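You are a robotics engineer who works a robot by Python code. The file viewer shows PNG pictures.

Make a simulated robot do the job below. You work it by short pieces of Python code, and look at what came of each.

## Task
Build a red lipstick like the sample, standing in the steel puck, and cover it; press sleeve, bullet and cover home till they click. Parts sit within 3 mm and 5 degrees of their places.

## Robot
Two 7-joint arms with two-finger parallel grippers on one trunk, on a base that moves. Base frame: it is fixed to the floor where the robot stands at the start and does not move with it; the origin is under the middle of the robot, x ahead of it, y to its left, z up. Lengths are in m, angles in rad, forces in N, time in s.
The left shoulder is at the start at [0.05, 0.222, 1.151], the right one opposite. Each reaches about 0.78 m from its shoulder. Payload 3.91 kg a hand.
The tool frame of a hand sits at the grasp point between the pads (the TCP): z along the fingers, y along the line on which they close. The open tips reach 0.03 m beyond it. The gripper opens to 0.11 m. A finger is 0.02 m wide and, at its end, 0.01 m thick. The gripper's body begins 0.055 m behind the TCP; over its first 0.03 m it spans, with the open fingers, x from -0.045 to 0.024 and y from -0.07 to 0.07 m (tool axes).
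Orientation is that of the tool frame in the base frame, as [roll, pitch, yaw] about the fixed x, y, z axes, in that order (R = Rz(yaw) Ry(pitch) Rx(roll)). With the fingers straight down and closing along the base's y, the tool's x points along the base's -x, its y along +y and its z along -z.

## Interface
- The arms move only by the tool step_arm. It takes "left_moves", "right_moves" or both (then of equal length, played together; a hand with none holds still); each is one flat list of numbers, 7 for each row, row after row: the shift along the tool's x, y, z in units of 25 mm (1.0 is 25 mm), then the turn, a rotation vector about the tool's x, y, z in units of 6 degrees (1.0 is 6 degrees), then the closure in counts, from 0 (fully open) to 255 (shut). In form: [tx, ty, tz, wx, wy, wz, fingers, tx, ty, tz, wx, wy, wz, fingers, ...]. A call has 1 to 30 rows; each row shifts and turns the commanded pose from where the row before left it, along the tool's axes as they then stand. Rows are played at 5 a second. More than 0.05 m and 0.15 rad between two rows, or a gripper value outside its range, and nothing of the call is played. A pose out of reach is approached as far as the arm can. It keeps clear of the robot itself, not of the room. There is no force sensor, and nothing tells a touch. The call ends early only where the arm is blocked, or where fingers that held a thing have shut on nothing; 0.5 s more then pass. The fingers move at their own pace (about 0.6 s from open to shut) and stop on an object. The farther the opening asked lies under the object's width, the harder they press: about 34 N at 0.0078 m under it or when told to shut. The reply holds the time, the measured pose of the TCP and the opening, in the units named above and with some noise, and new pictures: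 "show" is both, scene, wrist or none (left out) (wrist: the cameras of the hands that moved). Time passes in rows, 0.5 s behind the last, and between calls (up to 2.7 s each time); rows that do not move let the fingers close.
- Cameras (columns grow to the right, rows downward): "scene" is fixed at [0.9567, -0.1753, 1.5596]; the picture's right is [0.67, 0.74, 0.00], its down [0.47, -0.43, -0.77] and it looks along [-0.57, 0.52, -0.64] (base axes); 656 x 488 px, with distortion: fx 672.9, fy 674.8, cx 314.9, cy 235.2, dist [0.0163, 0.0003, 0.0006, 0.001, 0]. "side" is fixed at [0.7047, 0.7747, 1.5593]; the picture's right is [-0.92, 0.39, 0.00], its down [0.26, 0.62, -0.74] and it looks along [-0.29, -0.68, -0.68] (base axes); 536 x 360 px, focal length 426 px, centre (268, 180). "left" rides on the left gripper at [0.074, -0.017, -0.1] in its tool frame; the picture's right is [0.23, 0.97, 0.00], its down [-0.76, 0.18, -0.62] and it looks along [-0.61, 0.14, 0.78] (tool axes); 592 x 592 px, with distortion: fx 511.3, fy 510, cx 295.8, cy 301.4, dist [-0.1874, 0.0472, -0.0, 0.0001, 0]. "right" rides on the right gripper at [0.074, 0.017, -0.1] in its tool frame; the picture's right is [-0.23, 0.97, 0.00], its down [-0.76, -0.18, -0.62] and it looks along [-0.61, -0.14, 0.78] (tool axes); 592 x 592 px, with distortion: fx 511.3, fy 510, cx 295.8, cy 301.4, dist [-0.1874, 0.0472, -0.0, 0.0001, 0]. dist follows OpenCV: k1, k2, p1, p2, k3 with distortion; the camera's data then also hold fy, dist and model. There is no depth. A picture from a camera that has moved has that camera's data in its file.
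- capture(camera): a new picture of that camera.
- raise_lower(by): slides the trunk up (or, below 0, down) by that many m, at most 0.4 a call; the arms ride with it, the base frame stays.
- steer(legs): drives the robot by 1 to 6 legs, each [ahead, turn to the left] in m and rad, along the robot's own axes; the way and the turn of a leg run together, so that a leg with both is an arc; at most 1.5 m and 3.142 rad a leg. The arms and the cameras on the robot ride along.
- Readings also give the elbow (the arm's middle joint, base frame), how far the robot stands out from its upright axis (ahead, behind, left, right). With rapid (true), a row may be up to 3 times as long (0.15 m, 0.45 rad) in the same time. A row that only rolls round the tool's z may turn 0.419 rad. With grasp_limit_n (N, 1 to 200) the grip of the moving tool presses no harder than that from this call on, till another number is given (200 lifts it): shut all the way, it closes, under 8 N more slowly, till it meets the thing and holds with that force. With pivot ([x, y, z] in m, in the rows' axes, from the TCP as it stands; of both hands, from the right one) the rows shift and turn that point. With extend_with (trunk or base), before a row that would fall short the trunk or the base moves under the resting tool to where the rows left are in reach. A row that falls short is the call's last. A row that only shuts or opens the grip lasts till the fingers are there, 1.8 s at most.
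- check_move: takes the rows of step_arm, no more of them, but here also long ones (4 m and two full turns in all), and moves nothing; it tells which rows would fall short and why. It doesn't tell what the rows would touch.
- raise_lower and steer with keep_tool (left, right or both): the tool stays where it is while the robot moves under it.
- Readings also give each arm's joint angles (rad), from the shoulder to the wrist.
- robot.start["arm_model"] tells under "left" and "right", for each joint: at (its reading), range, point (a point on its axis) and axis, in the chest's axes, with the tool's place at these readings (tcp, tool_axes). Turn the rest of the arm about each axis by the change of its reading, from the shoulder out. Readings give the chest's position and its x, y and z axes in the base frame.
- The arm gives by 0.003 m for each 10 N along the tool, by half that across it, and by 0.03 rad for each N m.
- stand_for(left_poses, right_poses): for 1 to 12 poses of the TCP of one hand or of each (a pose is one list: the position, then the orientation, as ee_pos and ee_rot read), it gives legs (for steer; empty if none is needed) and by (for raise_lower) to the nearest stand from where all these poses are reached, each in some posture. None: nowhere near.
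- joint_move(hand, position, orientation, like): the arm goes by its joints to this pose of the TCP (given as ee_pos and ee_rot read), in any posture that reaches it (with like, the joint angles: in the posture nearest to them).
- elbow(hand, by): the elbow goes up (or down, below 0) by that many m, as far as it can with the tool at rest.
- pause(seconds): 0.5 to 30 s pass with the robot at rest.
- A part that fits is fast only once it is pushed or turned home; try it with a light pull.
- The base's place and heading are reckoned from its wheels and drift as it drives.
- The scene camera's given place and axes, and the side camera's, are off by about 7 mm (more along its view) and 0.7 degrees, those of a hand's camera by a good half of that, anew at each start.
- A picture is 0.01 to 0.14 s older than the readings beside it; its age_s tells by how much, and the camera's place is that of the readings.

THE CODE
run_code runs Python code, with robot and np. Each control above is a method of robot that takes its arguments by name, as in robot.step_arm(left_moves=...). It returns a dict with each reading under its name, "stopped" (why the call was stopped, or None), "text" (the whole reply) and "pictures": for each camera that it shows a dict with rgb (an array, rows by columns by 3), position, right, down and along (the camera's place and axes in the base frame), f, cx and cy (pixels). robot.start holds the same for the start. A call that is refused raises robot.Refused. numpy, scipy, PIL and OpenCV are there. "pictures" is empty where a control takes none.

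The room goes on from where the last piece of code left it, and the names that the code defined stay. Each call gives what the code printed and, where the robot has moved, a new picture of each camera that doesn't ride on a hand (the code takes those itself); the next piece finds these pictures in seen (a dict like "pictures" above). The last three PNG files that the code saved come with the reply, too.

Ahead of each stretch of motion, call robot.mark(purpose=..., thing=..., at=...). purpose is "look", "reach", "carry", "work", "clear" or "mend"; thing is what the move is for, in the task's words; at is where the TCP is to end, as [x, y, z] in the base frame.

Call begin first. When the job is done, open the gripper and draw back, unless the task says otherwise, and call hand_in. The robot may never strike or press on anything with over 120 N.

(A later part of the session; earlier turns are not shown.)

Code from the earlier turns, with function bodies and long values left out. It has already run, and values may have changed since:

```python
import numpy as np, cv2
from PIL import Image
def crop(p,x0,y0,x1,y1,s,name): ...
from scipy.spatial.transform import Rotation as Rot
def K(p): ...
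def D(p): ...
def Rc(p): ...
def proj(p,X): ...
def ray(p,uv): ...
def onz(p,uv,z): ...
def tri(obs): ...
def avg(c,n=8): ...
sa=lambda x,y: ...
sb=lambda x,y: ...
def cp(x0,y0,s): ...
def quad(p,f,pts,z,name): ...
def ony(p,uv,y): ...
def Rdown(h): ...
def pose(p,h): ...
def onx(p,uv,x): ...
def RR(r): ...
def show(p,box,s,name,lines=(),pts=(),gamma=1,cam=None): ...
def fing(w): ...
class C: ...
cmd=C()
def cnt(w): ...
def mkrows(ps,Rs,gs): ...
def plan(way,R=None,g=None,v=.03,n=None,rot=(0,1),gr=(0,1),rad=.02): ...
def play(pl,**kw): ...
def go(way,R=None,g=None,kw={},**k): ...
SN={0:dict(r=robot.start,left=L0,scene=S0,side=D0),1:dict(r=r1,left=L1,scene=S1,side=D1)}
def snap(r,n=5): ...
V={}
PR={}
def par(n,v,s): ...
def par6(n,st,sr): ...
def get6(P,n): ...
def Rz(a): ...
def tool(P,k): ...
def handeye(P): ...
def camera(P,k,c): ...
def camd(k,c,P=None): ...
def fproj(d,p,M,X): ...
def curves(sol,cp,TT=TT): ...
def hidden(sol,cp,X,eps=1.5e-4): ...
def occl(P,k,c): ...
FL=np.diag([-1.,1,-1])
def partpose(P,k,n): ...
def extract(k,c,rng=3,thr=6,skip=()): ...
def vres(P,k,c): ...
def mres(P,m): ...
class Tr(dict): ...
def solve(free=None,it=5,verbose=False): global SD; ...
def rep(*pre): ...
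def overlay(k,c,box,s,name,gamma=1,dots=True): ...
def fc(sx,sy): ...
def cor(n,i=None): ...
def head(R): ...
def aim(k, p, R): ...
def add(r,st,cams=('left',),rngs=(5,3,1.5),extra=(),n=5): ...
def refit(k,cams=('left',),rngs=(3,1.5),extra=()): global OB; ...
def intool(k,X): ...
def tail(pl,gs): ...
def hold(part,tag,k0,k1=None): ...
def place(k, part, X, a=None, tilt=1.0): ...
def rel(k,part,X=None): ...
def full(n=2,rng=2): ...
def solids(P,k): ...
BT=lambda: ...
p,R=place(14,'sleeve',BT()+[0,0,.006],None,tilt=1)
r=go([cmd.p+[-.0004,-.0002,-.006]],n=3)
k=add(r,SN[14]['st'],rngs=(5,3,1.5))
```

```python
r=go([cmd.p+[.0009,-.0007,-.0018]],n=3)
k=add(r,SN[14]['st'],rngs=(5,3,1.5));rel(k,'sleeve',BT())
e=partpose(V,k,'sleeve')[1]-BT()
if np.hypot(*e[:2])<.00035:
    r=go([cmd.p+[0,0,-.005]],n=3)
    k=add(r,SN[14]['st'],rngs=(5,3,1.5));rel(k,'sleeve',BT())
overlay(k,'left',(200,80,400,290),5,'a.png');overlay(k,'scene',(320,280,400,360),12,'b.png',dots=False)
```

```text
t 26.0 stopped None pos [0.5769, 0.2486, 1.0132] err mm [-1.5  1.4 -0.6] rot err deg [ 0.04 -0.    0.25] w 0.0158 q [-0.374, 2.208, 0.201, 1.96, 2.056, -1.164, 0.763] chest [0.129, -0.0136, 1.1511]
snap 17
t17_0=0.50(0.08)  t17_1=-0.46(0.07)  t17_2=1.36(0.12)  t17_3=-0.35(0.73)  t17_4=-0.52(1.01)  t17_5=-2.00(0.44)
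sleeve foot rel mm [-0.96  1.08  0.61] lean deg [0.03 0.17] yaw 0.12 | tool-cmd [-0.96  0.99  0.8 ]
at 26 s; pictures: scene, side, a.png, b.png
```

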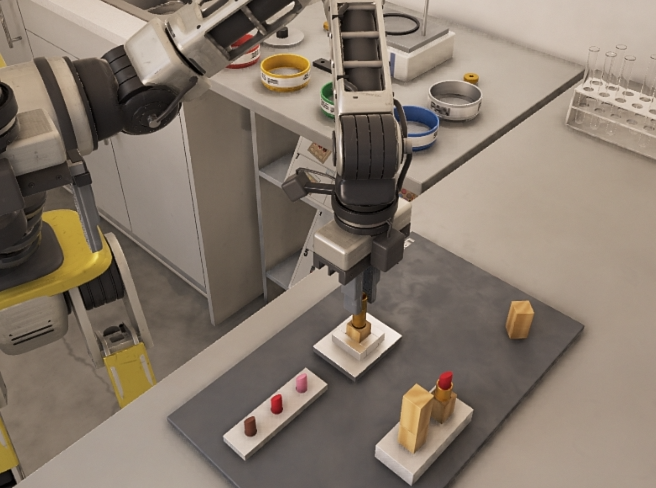

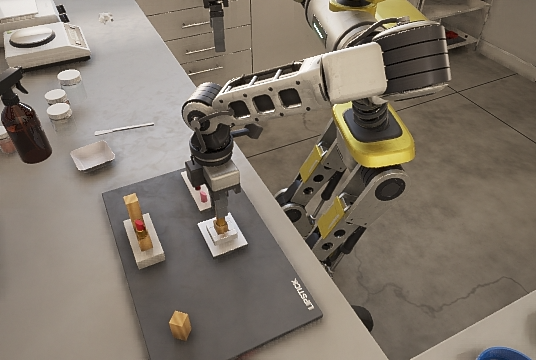

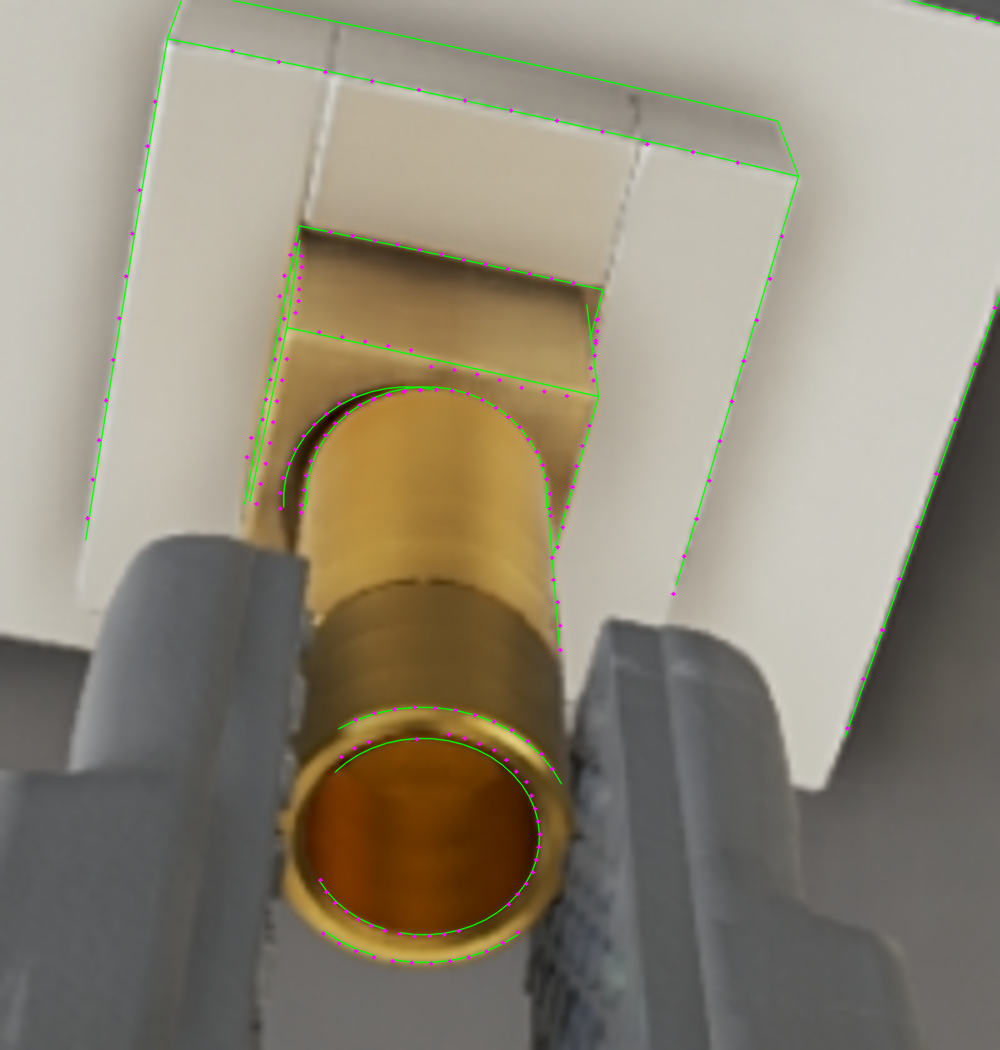

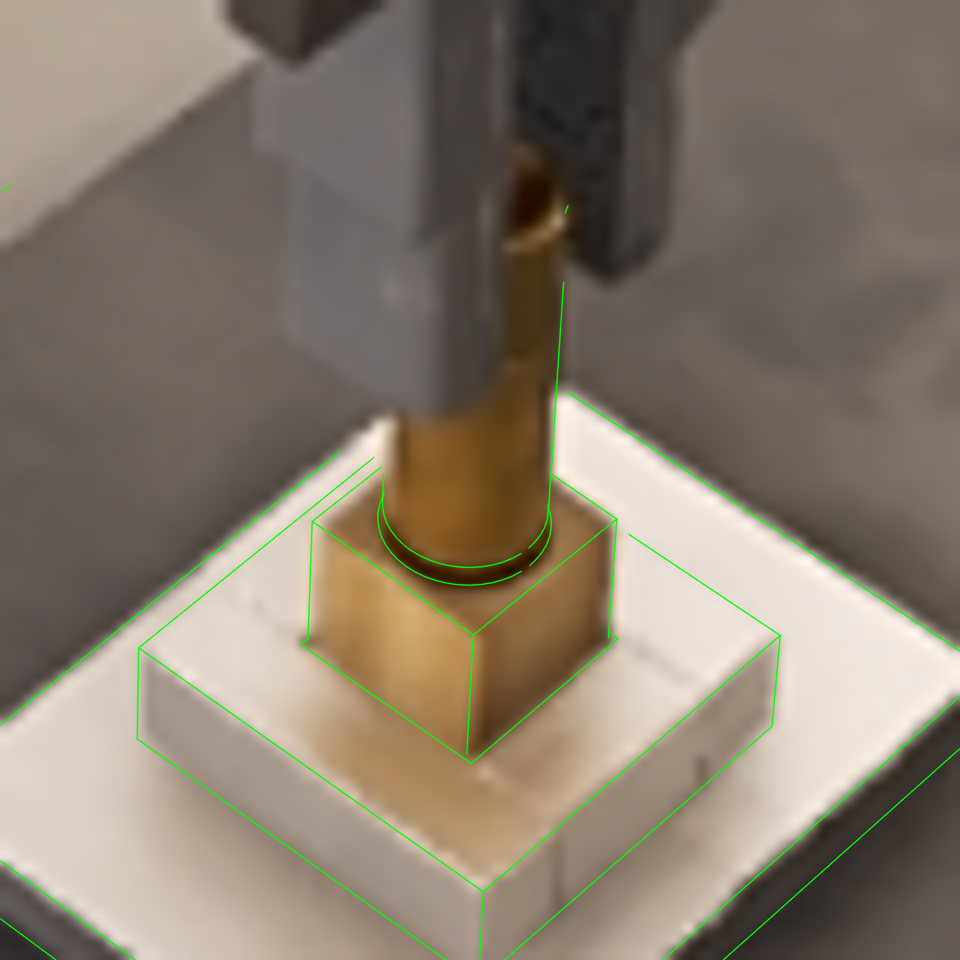

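```python
r=go([cmd.p+[.0008,-.0008,.0002]],n=2)
k=add(r,SN[14]['st'],rngs=(5,3,1.5));rel(k,'sleeve',BT())
e=partpose(V,k,'sleeve')[1]-BT()
if np.hypot(*e[:2])<.00035:
    r=go([cmd.p+[0,0,-.005]],n=3)
    k=add(r,SN[14]['st'],rngs=(5,3,1.5));rel(k,'sleeve',BT())
overlay(k,'left',(200,80,400,290),5,'a.png');overlay(k,'scene',(320,280,400,360),12,'b.png',dots=False)
```

```text
t 26.6 stopped None pos [0.581, 0.2464, 1.0133] err mm [ 1.8  0.  -0.7] rot err deg [-0.03  0.11  0.25] w 0.0158 q [-0.389, 2.213, 0.209, 1.95, 2.059, -1.159, 0.761] chest [0.129, -0.0136, 1.1511]
snap 18
t18_0=-1.18(0.09)  t18_1=0.56(0.07)  t18_2=-0.03(0.12)  t18_3=1.14(0.72)  t18_4=-0.68(1.08)  t18_5=-1.71(0.42)
sleeve foot rel mm [ 1.35 -0.08 -0.68] lean deg [0.13 0.14] yaw 0.14 | tool-cmd [ 0.66  0.61 -0.69]
at 27 s; pictures: scene, side, a.png, b.png
```

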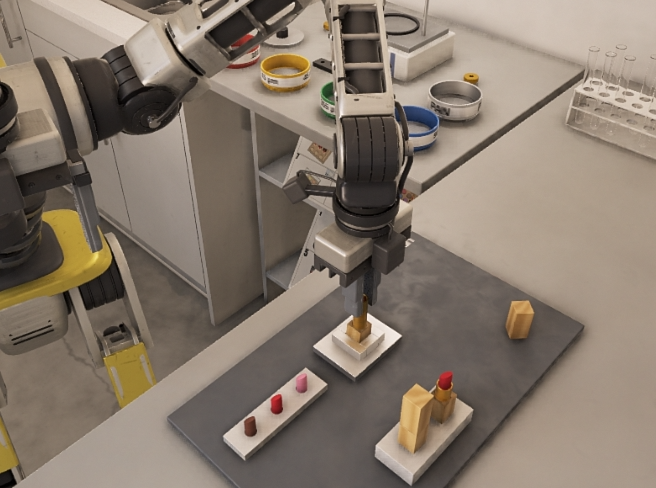

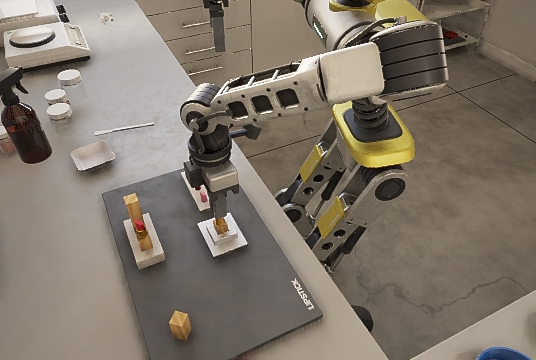

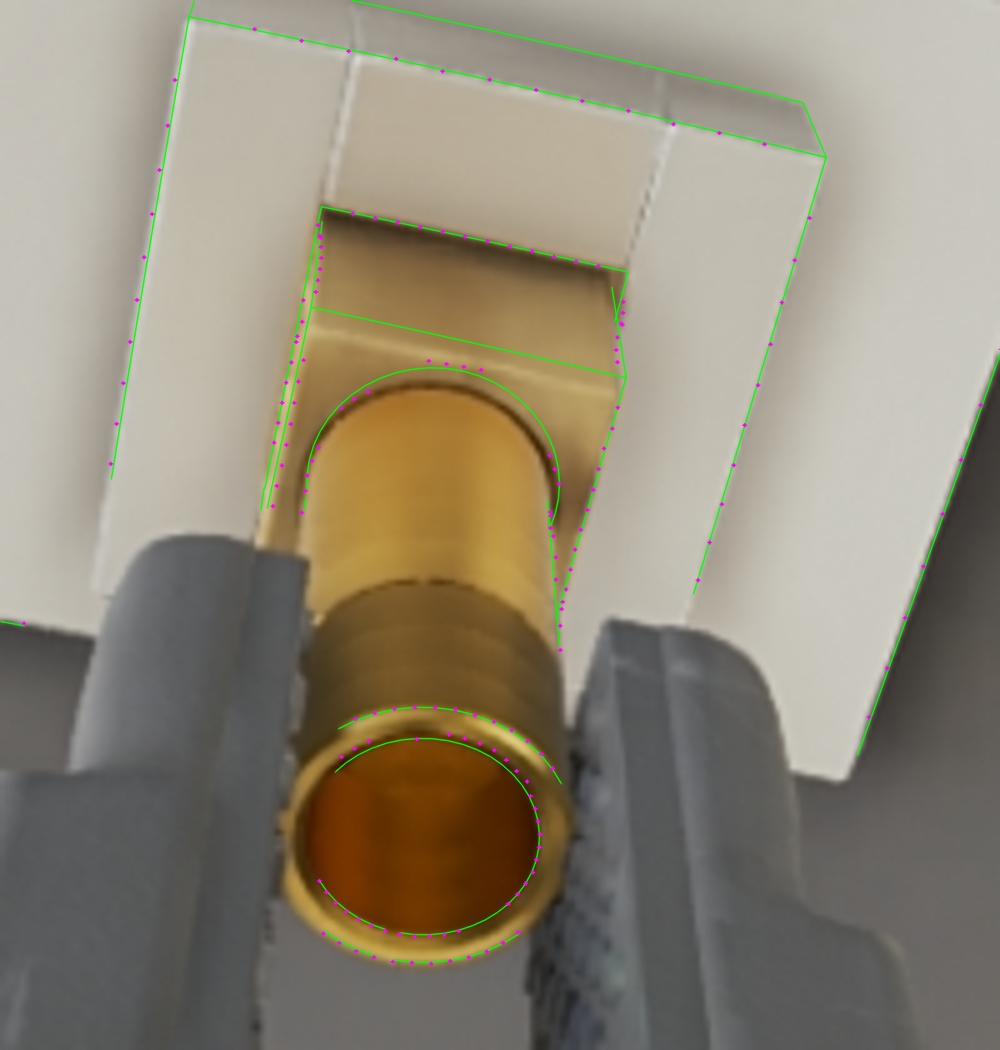

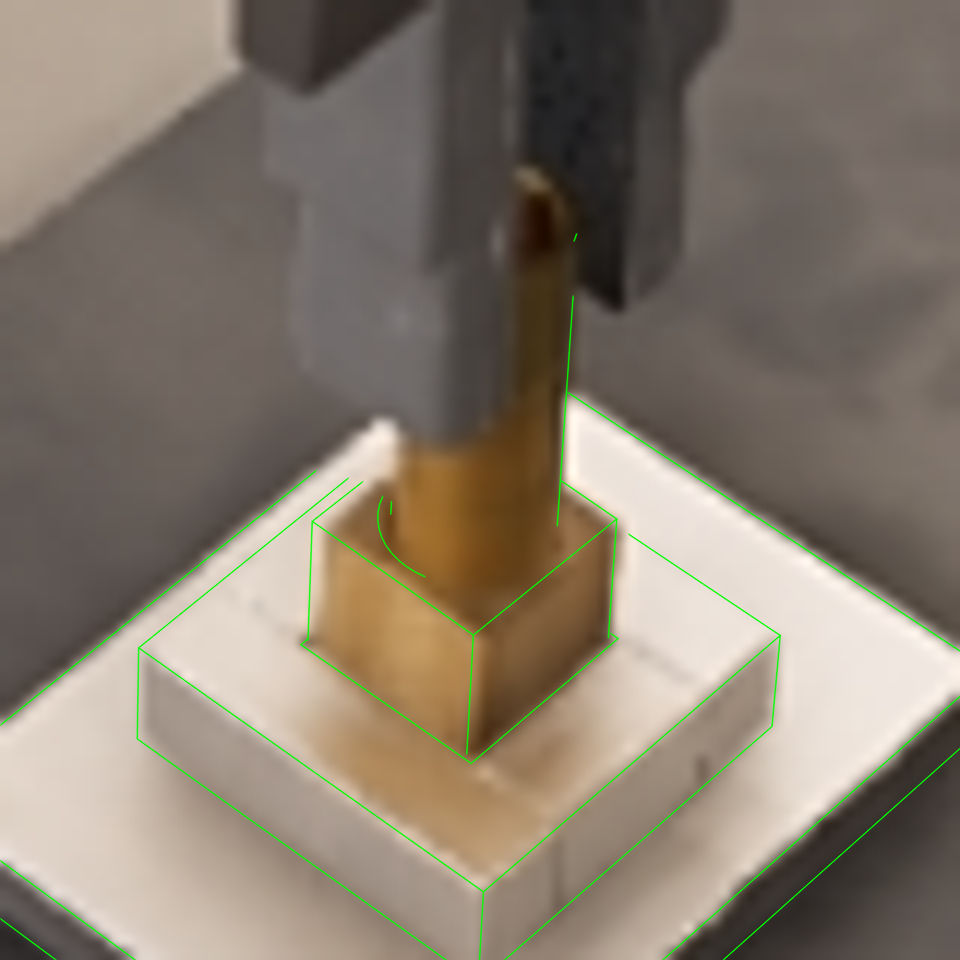

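```python
robot.mark(purpose='work',thing='sleeve',at=[V['pkx'],V['pky'],V['base_p_z']+.003-V['sleeve_h_z']])
r=go([cmd.p+[-.0007,.0003,-.006]],n=3)
def freebase(tag,ref='p'):
    for n,s in(('x',.0007),('y',.0007),('z',.0003),('a',.03)): par(f'base_{tag}_{n}',V[f'base_{ref}_{n}'],s)
    par(f'base_{tag}_rx',0,.02);par(f'base_{tag}_ry',0,.02)
st=dict(SN[14]['st']);
def add2(r,st,**kw):
    k=add(r,st,rngs=());SN[k]['skip_left']=('base','bore','hole.t2','hole.t0');refit(k,('left',),(6,3,1.5));return k
k=add2(r,st);rel(k,'sleeve',BT())
if tool(V,k)[0][2]-cmd.p[2]<.0022:
    r=go([cmd.p+[-.0002,.0008,-.017]],n=5)
    k=add2(r,st);rel(k,'sleeve',BT())
overlay(k,'left',(200,80,400,290),5,'a.png');overlay(k,'scene',(320,280,400,360),12,'b.png',dots=False)
```

```text
t 27.5 stopped None pos [0.5789, 0.2468, 1.007] err mm [ 0.4  0.1 -1. ] rot err deg [ 0.04 -0.    0.14] w 0.0158 q [-0.398, 2.211, 0.202, 1.958, 2.047, -1.145, 0.77] chest [0.129, -0.0136, 1.1511]
snap 19
t19_0=-0.18(0.11)  t19_1=0.48(0.11)  t19_2=0.96(0.12)  t19_3=-0.10(1.07)  t19_4=-0.51(1.36)  t19_5=-0.69(0.50)
sleeve foot rel mm [ 0.36  0.23 -5.99] lean deg [0.03 0.15] yaw 0.08 | tool-cmd [ 0.26  0.63 -0.  ]
t 29.0 stopped None pos [0.5774, 0.248, 0.9902] err mm [-0.9  0.5 -0.8] rot err deg [0.03 0.11 0.25] w 0.0158 q [-0.438, 2.204, 0.195, 1.969, 2.016, -1.101, 0.785] chest [0.129, -0.0136, 1.1511]
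snap 20
t20_0=0.58(0.12)  t20_1=-0.41(0.12)  t20_2=0.50(0.13)  t20_3=-0.50(1.46)  t20_4=-0.65(1.81)  t20_5=-0.74(0.98)
sleeve foot rel mm [ -0.49   0.5  -23.25] lean deg [0.14 0.18] yaw 0.2 | tool-cmd [-0.28  0.14 -0.26]
at 29 s; pictures: scene, side, a.png, b.png
```

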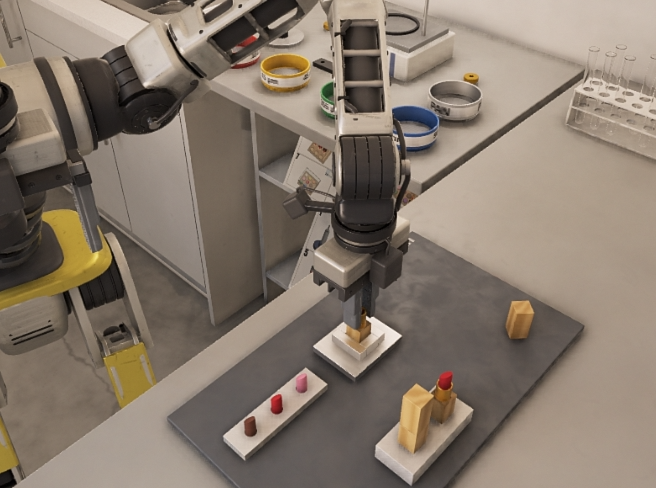

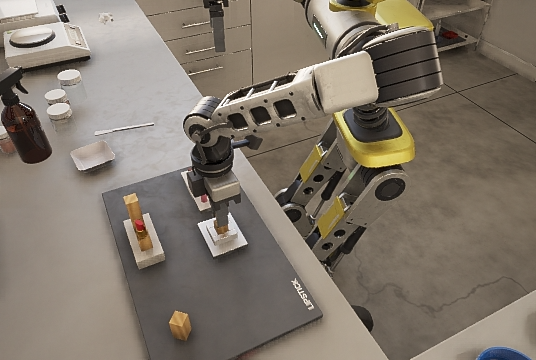

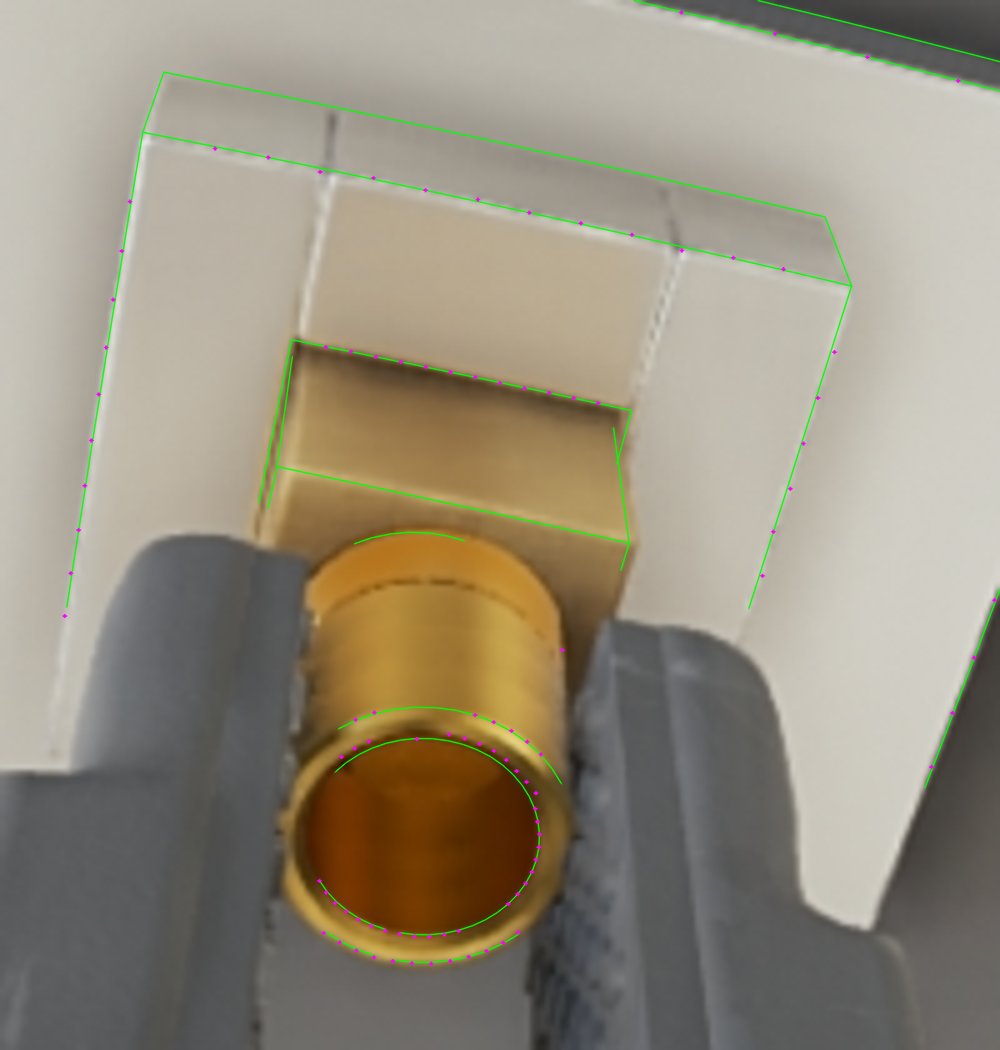

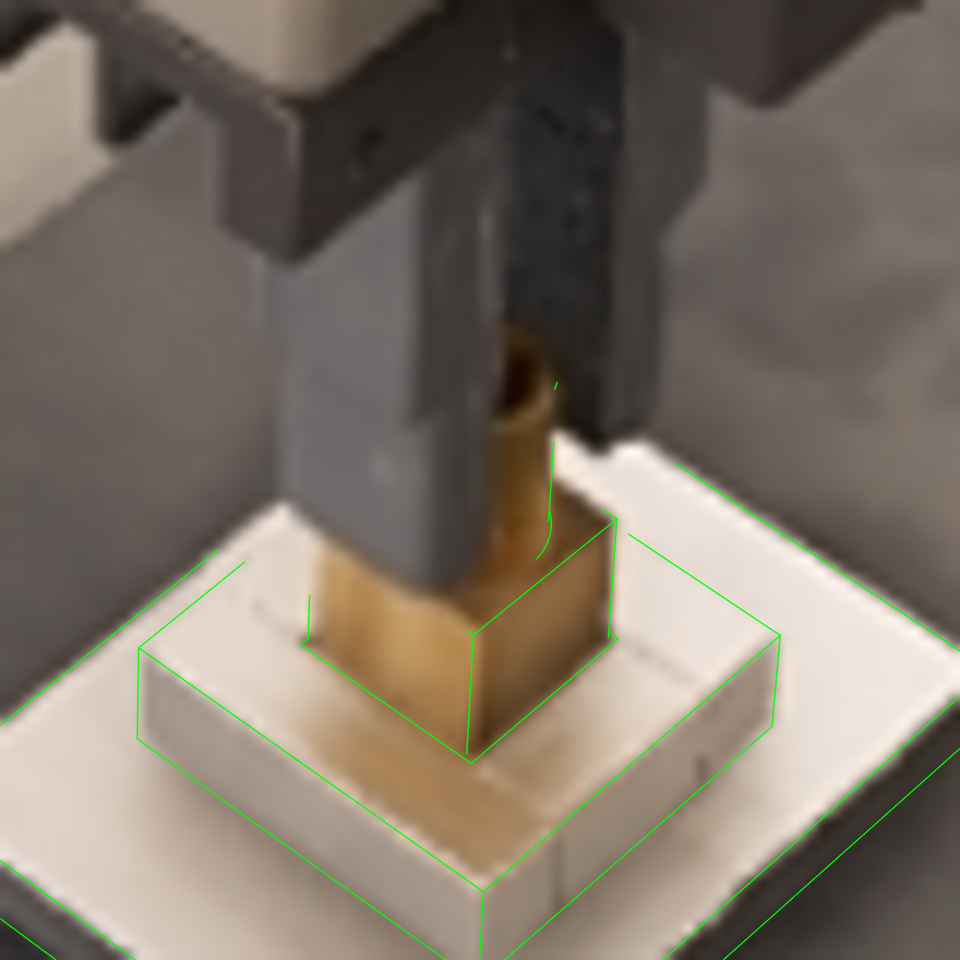

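```python
r=go([cmd.p+[.0001,0,-.013]],n=6,kw=dict(grasp_limit_n=200))
k=add2(r,st);rel(k,'sleeve',BT())
overlay(k,'left',(200,80,400,290),5,'a.png');overlay(k,'scene',(320,280,400,360),12,'b.png',dots=False)
```

```text
t 30.3 stopped None pos [0.579, 0.248, 0.9856] err mm [0.6 0.5 7.6] rot err deg [ 0.17 -0.34  0.08] w 0.0157 q [-0.456, 2.204, 0.197, 1.969, 2.002, -1.082, 0.791] chest [0.1267, -0.0135, 1.1521]
snap 21
t21_0=-0.57(0.11)  t21_1=-1.01(0.11)  t21_2=0.46(0.12)  t21_3=-1.59(1.48)  t21_4=-0.01(1.80)  t21_5=1.28(0.99)
sleeve foot rel mm [  0.4   -0.01 -27.88] lean deg [-0.28  0.1 ] yaw 0.14 | tool-cmd [ 0.07 -0.46  8.11]
at 30 s; pictures: scene, side, a.png, b.png
```

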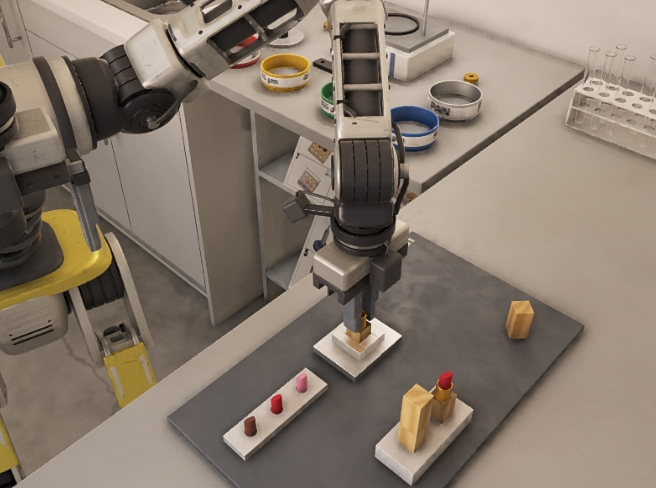

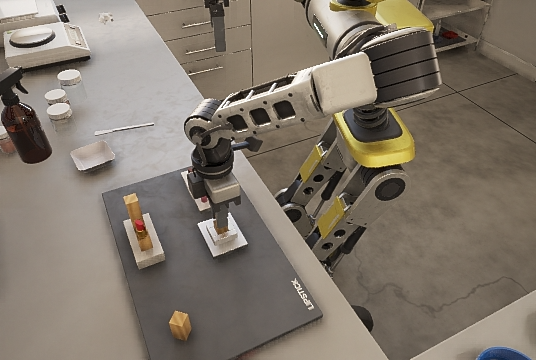

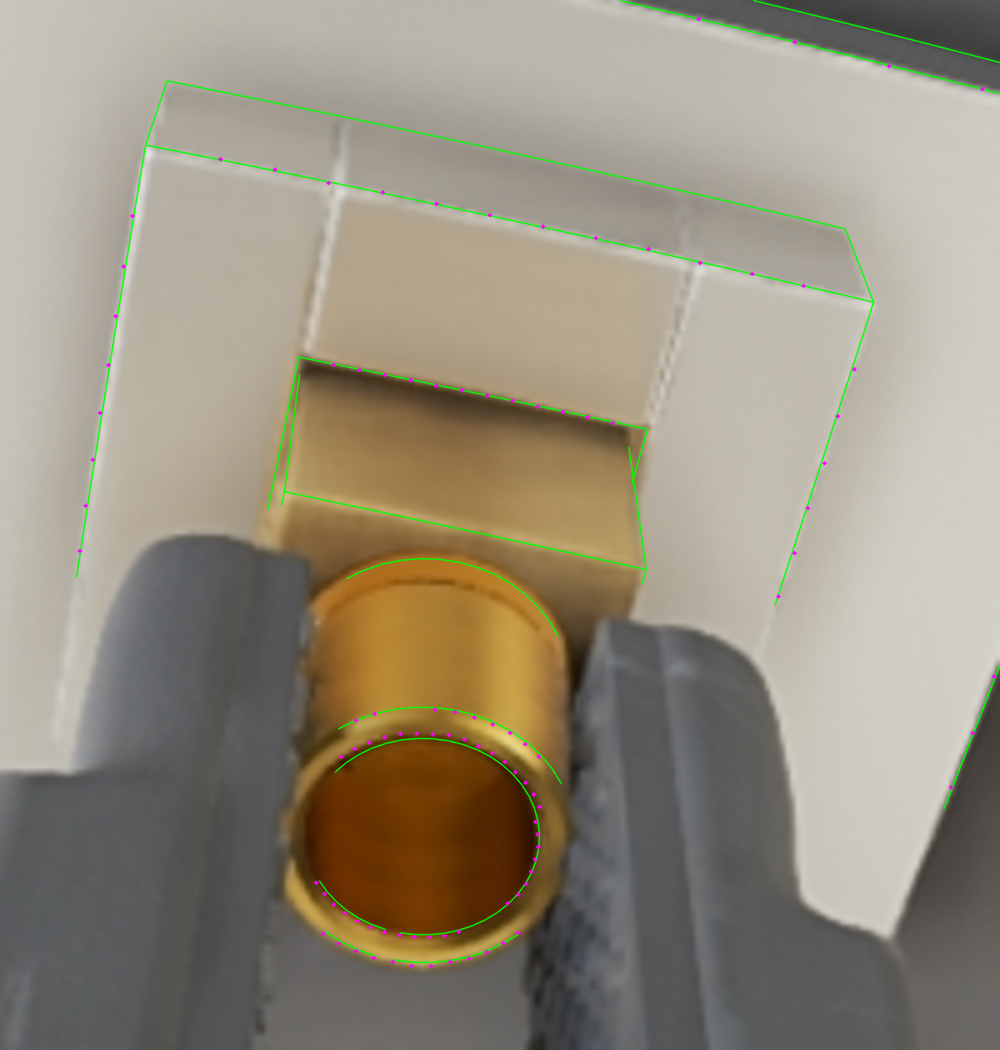

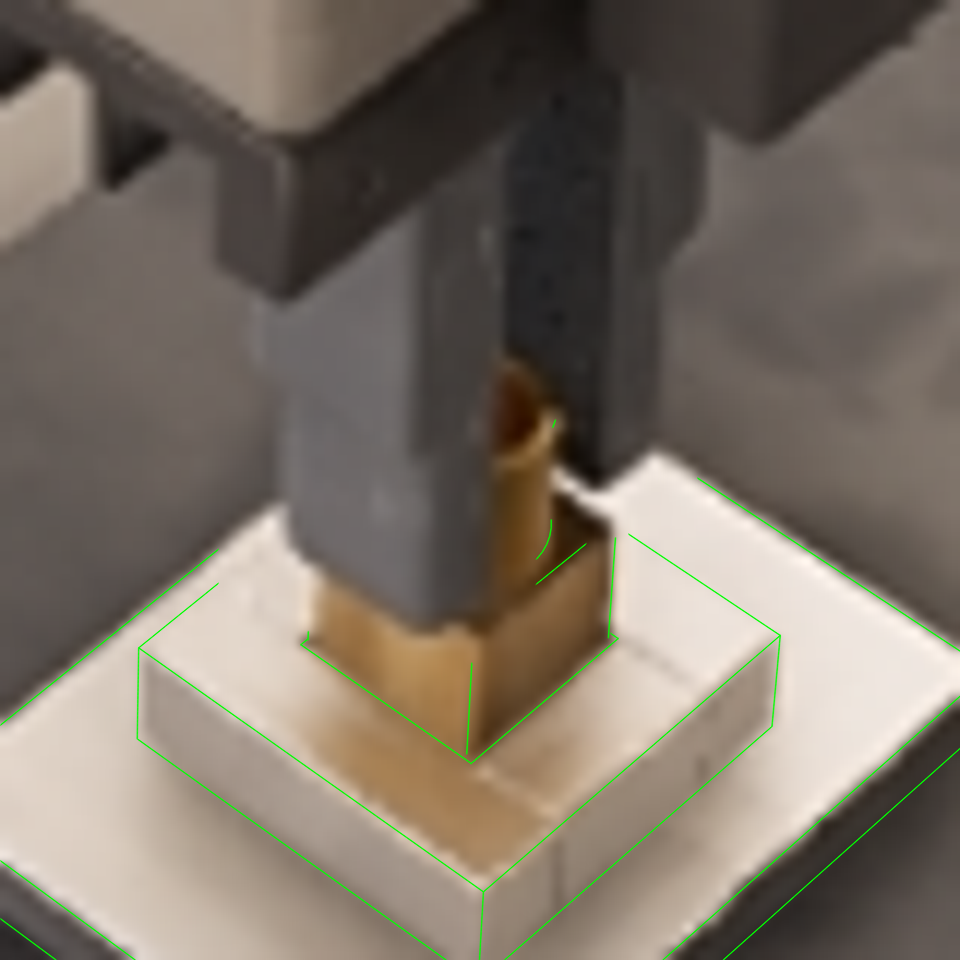

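```python
r=go([cmd.p+[0,0,.0125]],n=4)
k=add2(r,st);rel(k,'sleeve',BT())
def side_by(ks,c,box,s,name):
    Image.fromarray(np.hstack([np.array(Image.fromarray(SN[k][c]['rgb']).crop(box).resize((int((box[2]-box[0])*s),int((box[3]-box[1])*s)),Image.BICUBIC)) for k in ks])).save(name)
side_by([k-1,k],'left',(220,110,370,290),5,'a.png');side_by([k-1,k],'scene',(330,290,390,360),12,'b.png')
```

```text
t 31.4 stopped None pos [0.5795, 0.2476, 0.99] err mm [ 1.1  0.1 -0.5] rot err deg [-0.03  0.11  0.14] w 0.0157 q [-0.442, 2.203, 0.199, 1.965, 2.014, -1.103, 0.784] chest [0.1273, -0.0145, 1.151]
snap 22
t22_0=-0.63(0.12)  t22_1=0.24(0.12)  t22_2=0.45(0.13)  t22_3=-0.22(1.48)  t22_4=-0.03(1.81)  t22_5=0.43(0.99)
sleeve foot rel mm [  0.36   0.7  -23.5 ] lean deg [0.17 0.22] yaw 0.15 | tool-cmd [ 0.51  0.38 -0.01]
at 31 s; pictures: scene, side, a.png, b.png
```

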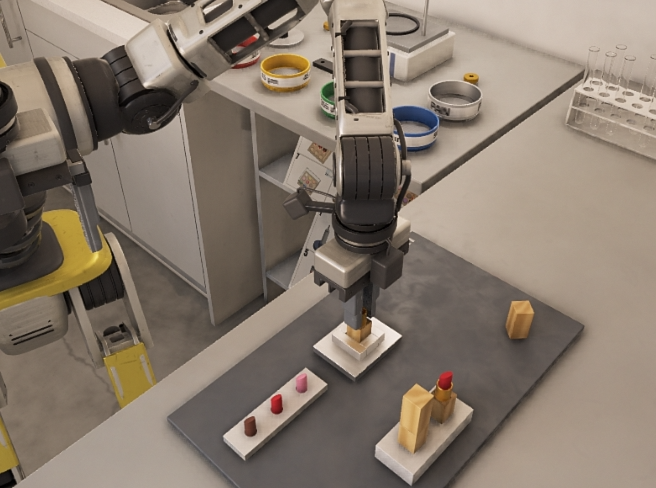

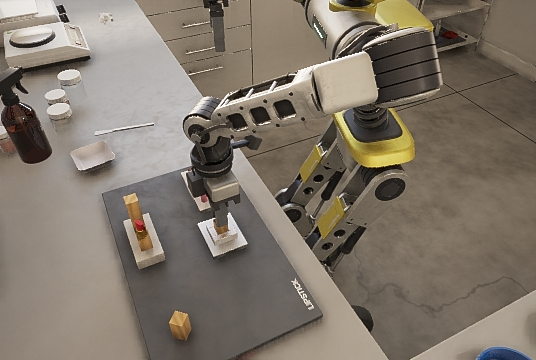

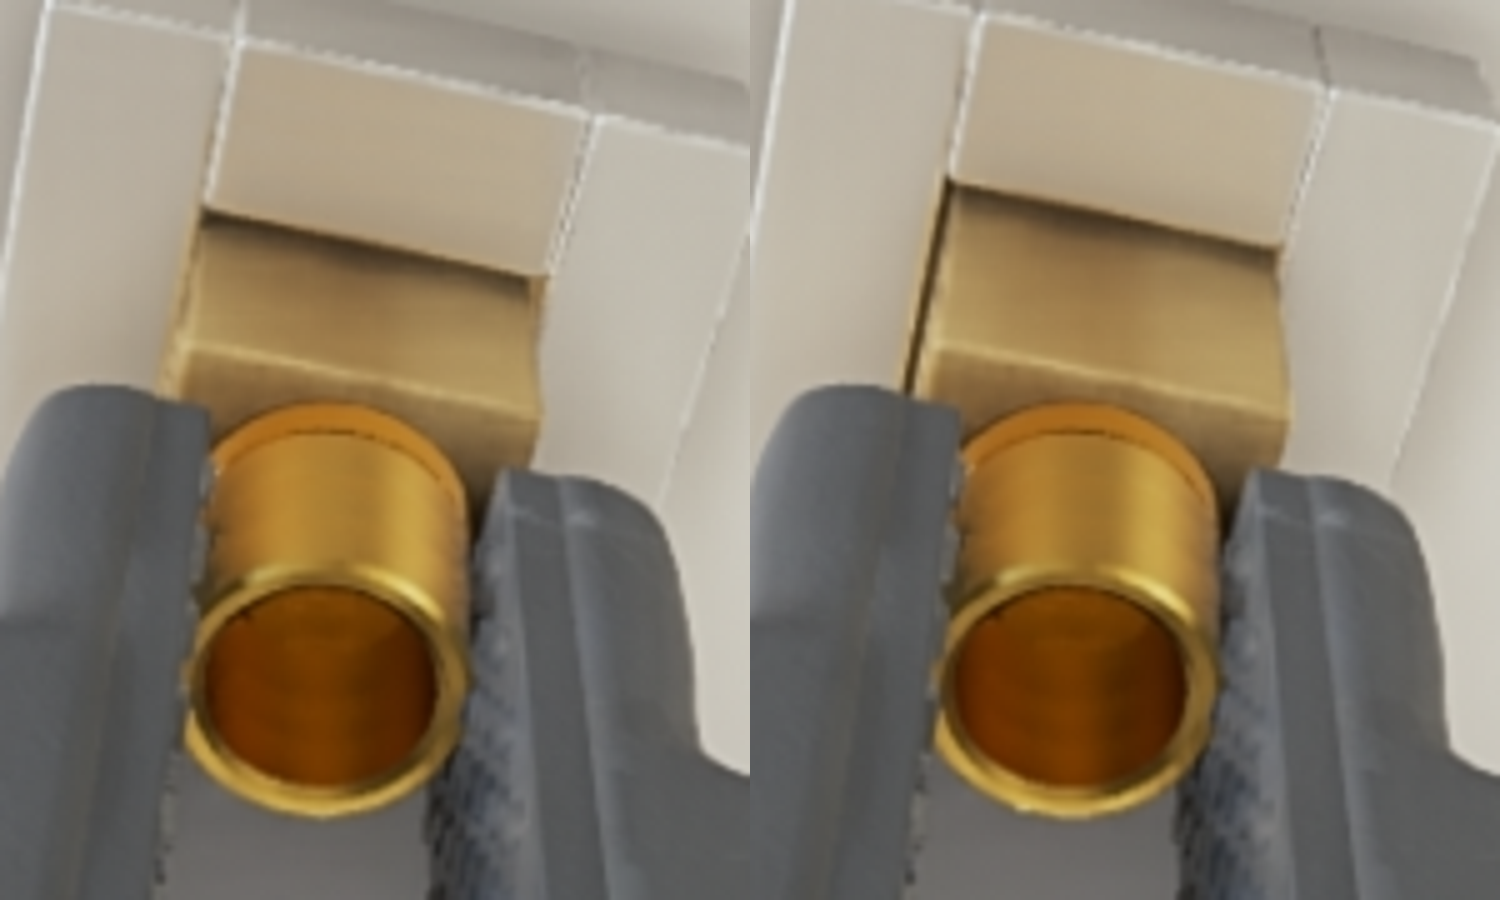

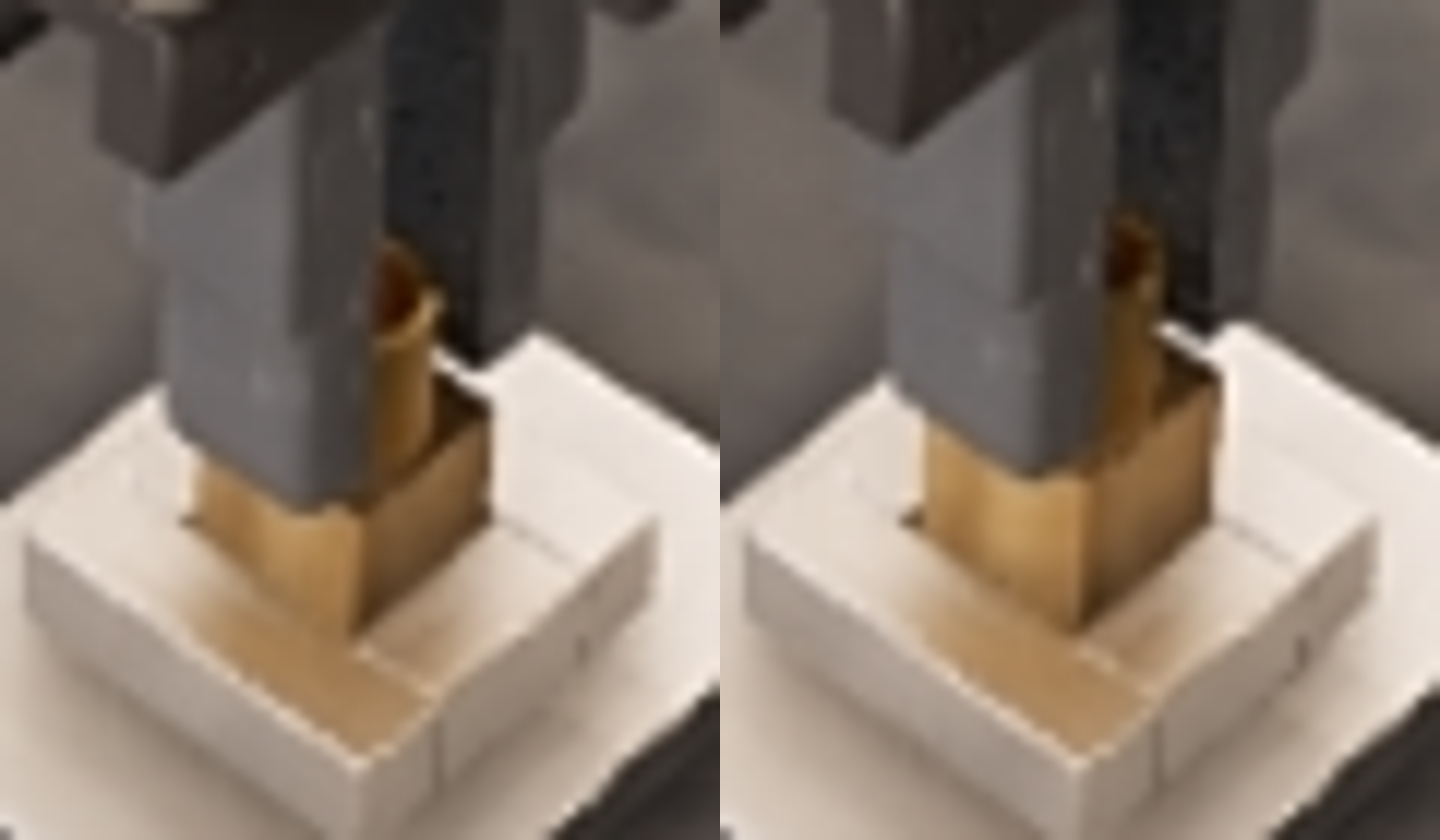

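```python
r=go([cmd.p+[-.0002,0,-.005]],n=3)
robot.mark(purpose='clear',thing='sleeve',at=[cmd.p[0],cmd.p[1],1.015])
p0=cmd.p.copy();g=cnt(.030)
r=play(([p0+[0,0,z] for z in(0,0,.005,.018,.03)],[cmd.R]*5,[g]*5))
for n,s in(('x',.001),('y',.001),('z',.0003),('a',.03)): par(f'base_q_{n}',V[f'base_p_{n}'],s)
par('sleeve_q_x',V['pkx'],.001);par('sleeve_q_y',V['pky'],.001);par('sleeve_q_z',V['base_p_z']+.0037,.0005)
st=dict(base='q',sleeve='q',cover='m')
k=add(r,st,rngs=());SN[k]['skip_left']=('base','bore','sleeve','cup');refit(k,('left',),(6,3,1.5));SN[k]['skip_left']=('bore',)
refit(k,('left','scene'),(2.5,2,1.5),('base_q','sleeve_q'))
overlay(k,'left',(200,80,400,290),5,'a.png');overlay(k,'scene',(320,280,400,360),12,'b.png',dots=False)
par('bullet_m_x',V['trx'],.001);par('bullet_m_y',V['try'],.001);par('bullet_m_z',.912,.003);par('bullet_m_a',V['pka'],.3)
SN[k]['st']['bullet']='m'
refit(k,('scene','side'),(2,2,1.5),('bullet_m',));refit(k,('left',),(3,1.5))
overlay(k,'scene',(240,365,320,445),12,'c.png',dots=False)
```

```text
t 32.3 stopped None pos [0.578, 0.2478, 0.9857] err mm [-0.2  0.3  0.2] rot err deg [ 0.16 -0.11  0.31] w 0.0157 q [-0.449, 2.203, 0.195, 1.974, 2.002, -1.089, 0.796] chest [0.1273, -0.0144, 1.1511]
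t 34.1 stopped None pos [0.577, 0.2485, 1.0155] err mm [-1.2  1.   0. ] rot err deg [ 0.16 -0.17  0.31] w 0.0298 q [-0.37, 2.203, 0.206, 1.96, 2.049, -1.173, 0.768] chest [0.1273, -0.0144, 1.151]
snap 23
t23_0=0.72(0.10)  t23_1=0.21(0.09)  t23_2=0.97(0.13)  t23_3=-0.81(0.85)  t23_4=-1.01(1.15)  t23_5=-2.39(0.43)
base_q_x=577.97(0.11)  base_q_y=247.79(0.07)  base_q_z=920.40(0.21)  base_q_a=68.72(6.91)  sleeve_q_x=577.39(0.15)  sleeve_q_y=247.85(0.07)  sleeve_q_z=924.92(0.28)  t23_0=0.71(0.10)  t23_1=0.21(0.09)  t23_2=0.84(0.12)  t23_3=-0.79(0.83)  t23_4=-1.56(1.12)  t23_5=-2.31(0.43)
t23_0=0.00(0.60)  t23_1=0.00(0.60)  t23_2=0.00(0.60)  t23_3=0.00(2.00)  t23_4=0.00(2.00)  t23_5=0.00(2.00)  bullet_m_x=587.00(0.74)  bullet_m_y=108.45(0.59)  bullet_m_z=910.68(1.28)  bullet_m_a=85.85(115.45)
t23_0=0.70(0.06)  t23_1=0.18(0.05)  t23_2=0.82(0.10)  t23_3=-0.68(0.59)  t23_4=-1.65(0.75)  t23_5=-2.18(0.41)
at 34 s; pictures: scene, side, a.png, b.png, c.png
```

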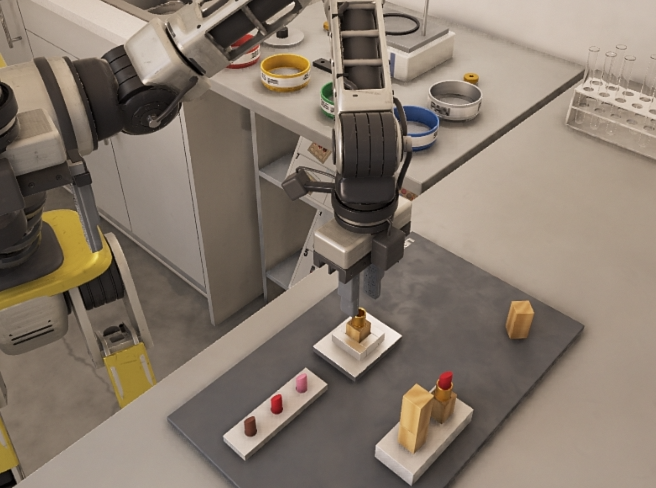

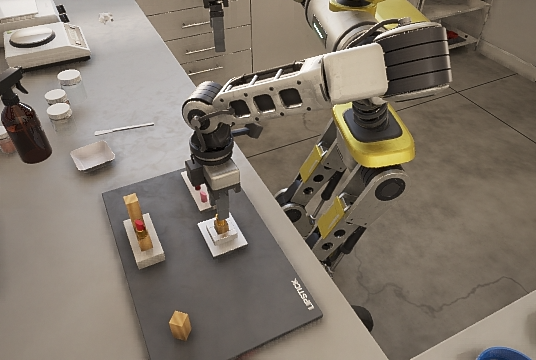

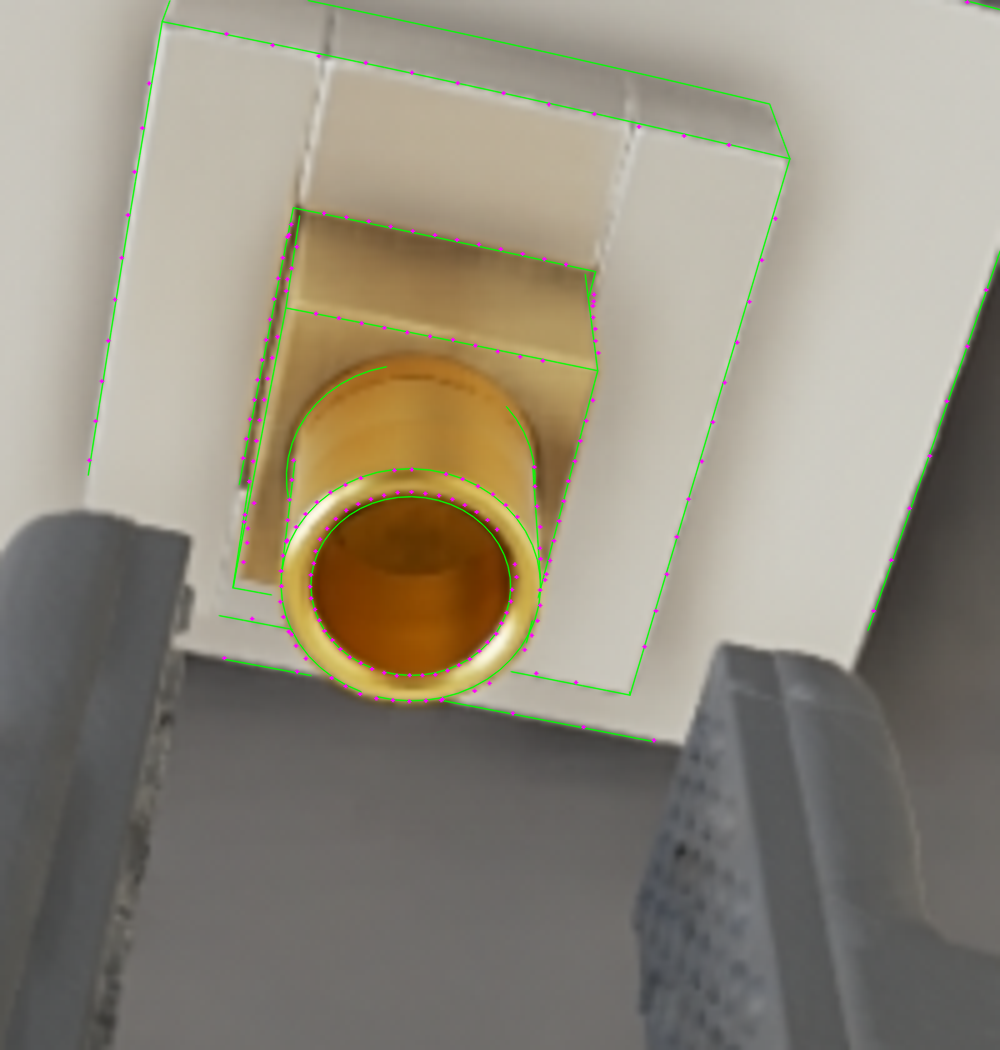

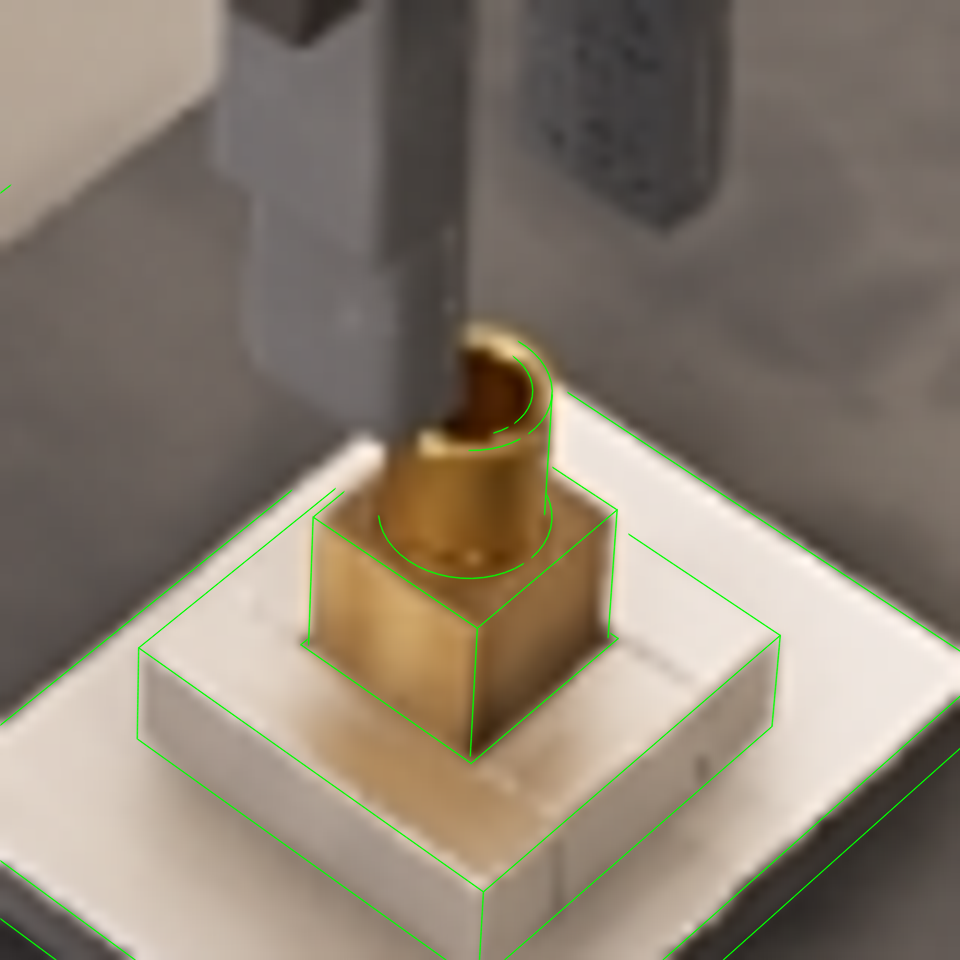

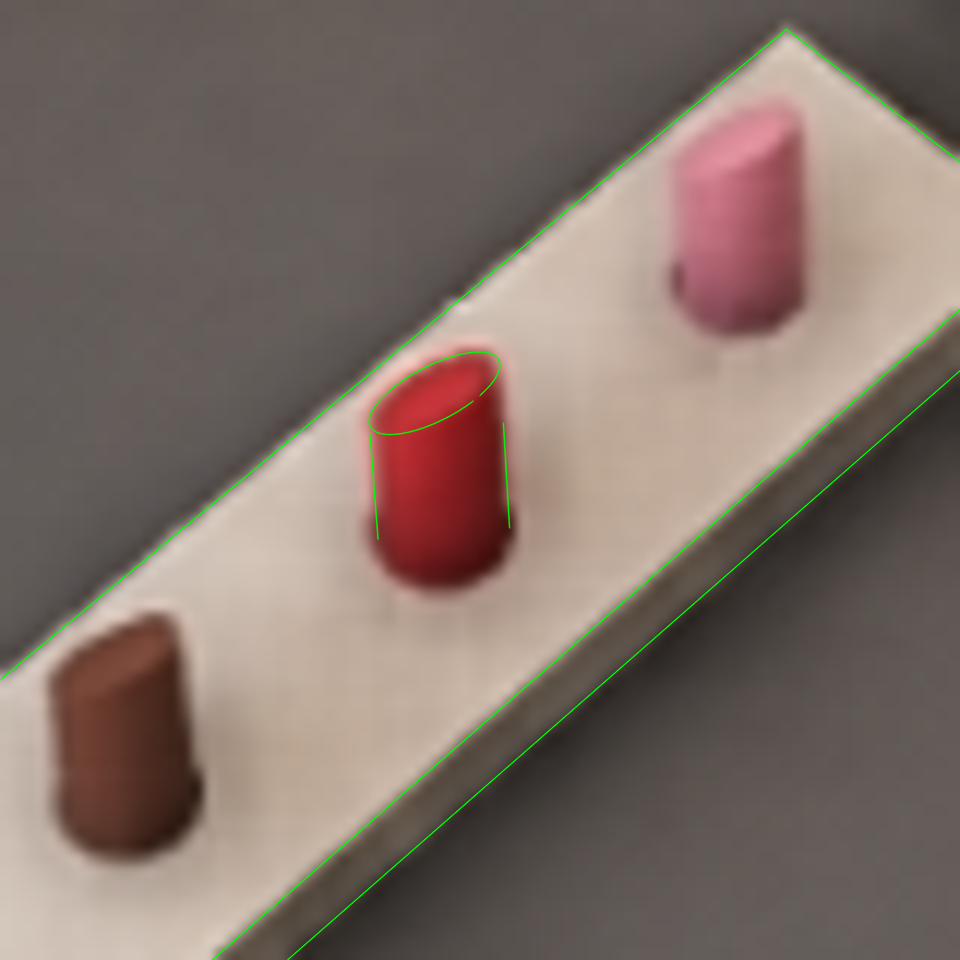

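```python
robot.mark(purpose='reach',thing='red bullet',at=[V['bullet_m_x'],V['bullet_m_y'],.959])
r=go([[V['bullet_m_x'],V['bullet_m_y']+.012,1.008],[V['bullet_m_x'],V['bullet_m_y'],.981]],Rdown(3.5),v=.035)
st=dict(SN[23]['st'])
k=add(r,st,rngs=());SN[k]['skip_left']=('bullet','slant');refit(k,('left',),(8,4,1.5));SN[k]['skip_left']=()
refit(k,('left',),(4,2,1.5),('bullet_m','ru','su'))
print('bullet in hand',intool(k,partpose(V,k,'bullet')[1]+[0,0,V['hu']]),(tool(V,k)[0]-cmd.p)*1e3)
overlay(k,'left',(0,0,592,400),2.4,'a.png');overlay(k,'left',(240,130,340,250),8,'b.png');overlay(k,'scene',(320,280,400,360),12,'c.png',dots=False)
```

```text
t 35.9 stopped None pos [0.5882, 0.1085, 0.9802] err mm [ 1.2  0.  -0.8] rot err deg [ 0.38 -0.03  0.2 ] w 0.0298 q [-0.85, 2.44, 0.686, 1.909, 1.998, -1.096, 1.15] chest [0.1273, -0.0143, 1.1513]
snap 24
t24_0=-0.39(0.12)  t24_1=0.39(0.13)  t24_2=-0.14(0.10)  t24_3=-0.07(1.44)  t24_4=-0.24(1.77)  t24_5=1.41(0.95)
ru=6.22(0.08)  su=699.72(29.52)  bullet_m_x=586.44(0.81)  bullet_m_y=108.45(0.23)  bullet_m_z=910.36(1.62)  bullet_m_a=83.16(52.57)  t24_0=-0.39(0.12)  t24_1=0.38(0.13)  t24_2=-0.14(0.10)  t24_3=0.02(1.42)  t24_4=-0.21(1.77)  t24_5=1.39(0.95)
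bullet in hand [ -1.44  -0.6  -39.69] [ 0.8113  0.4278 -0.9422]
at 36 s; pictures: scene, side, a.png, b.png, c.png
```

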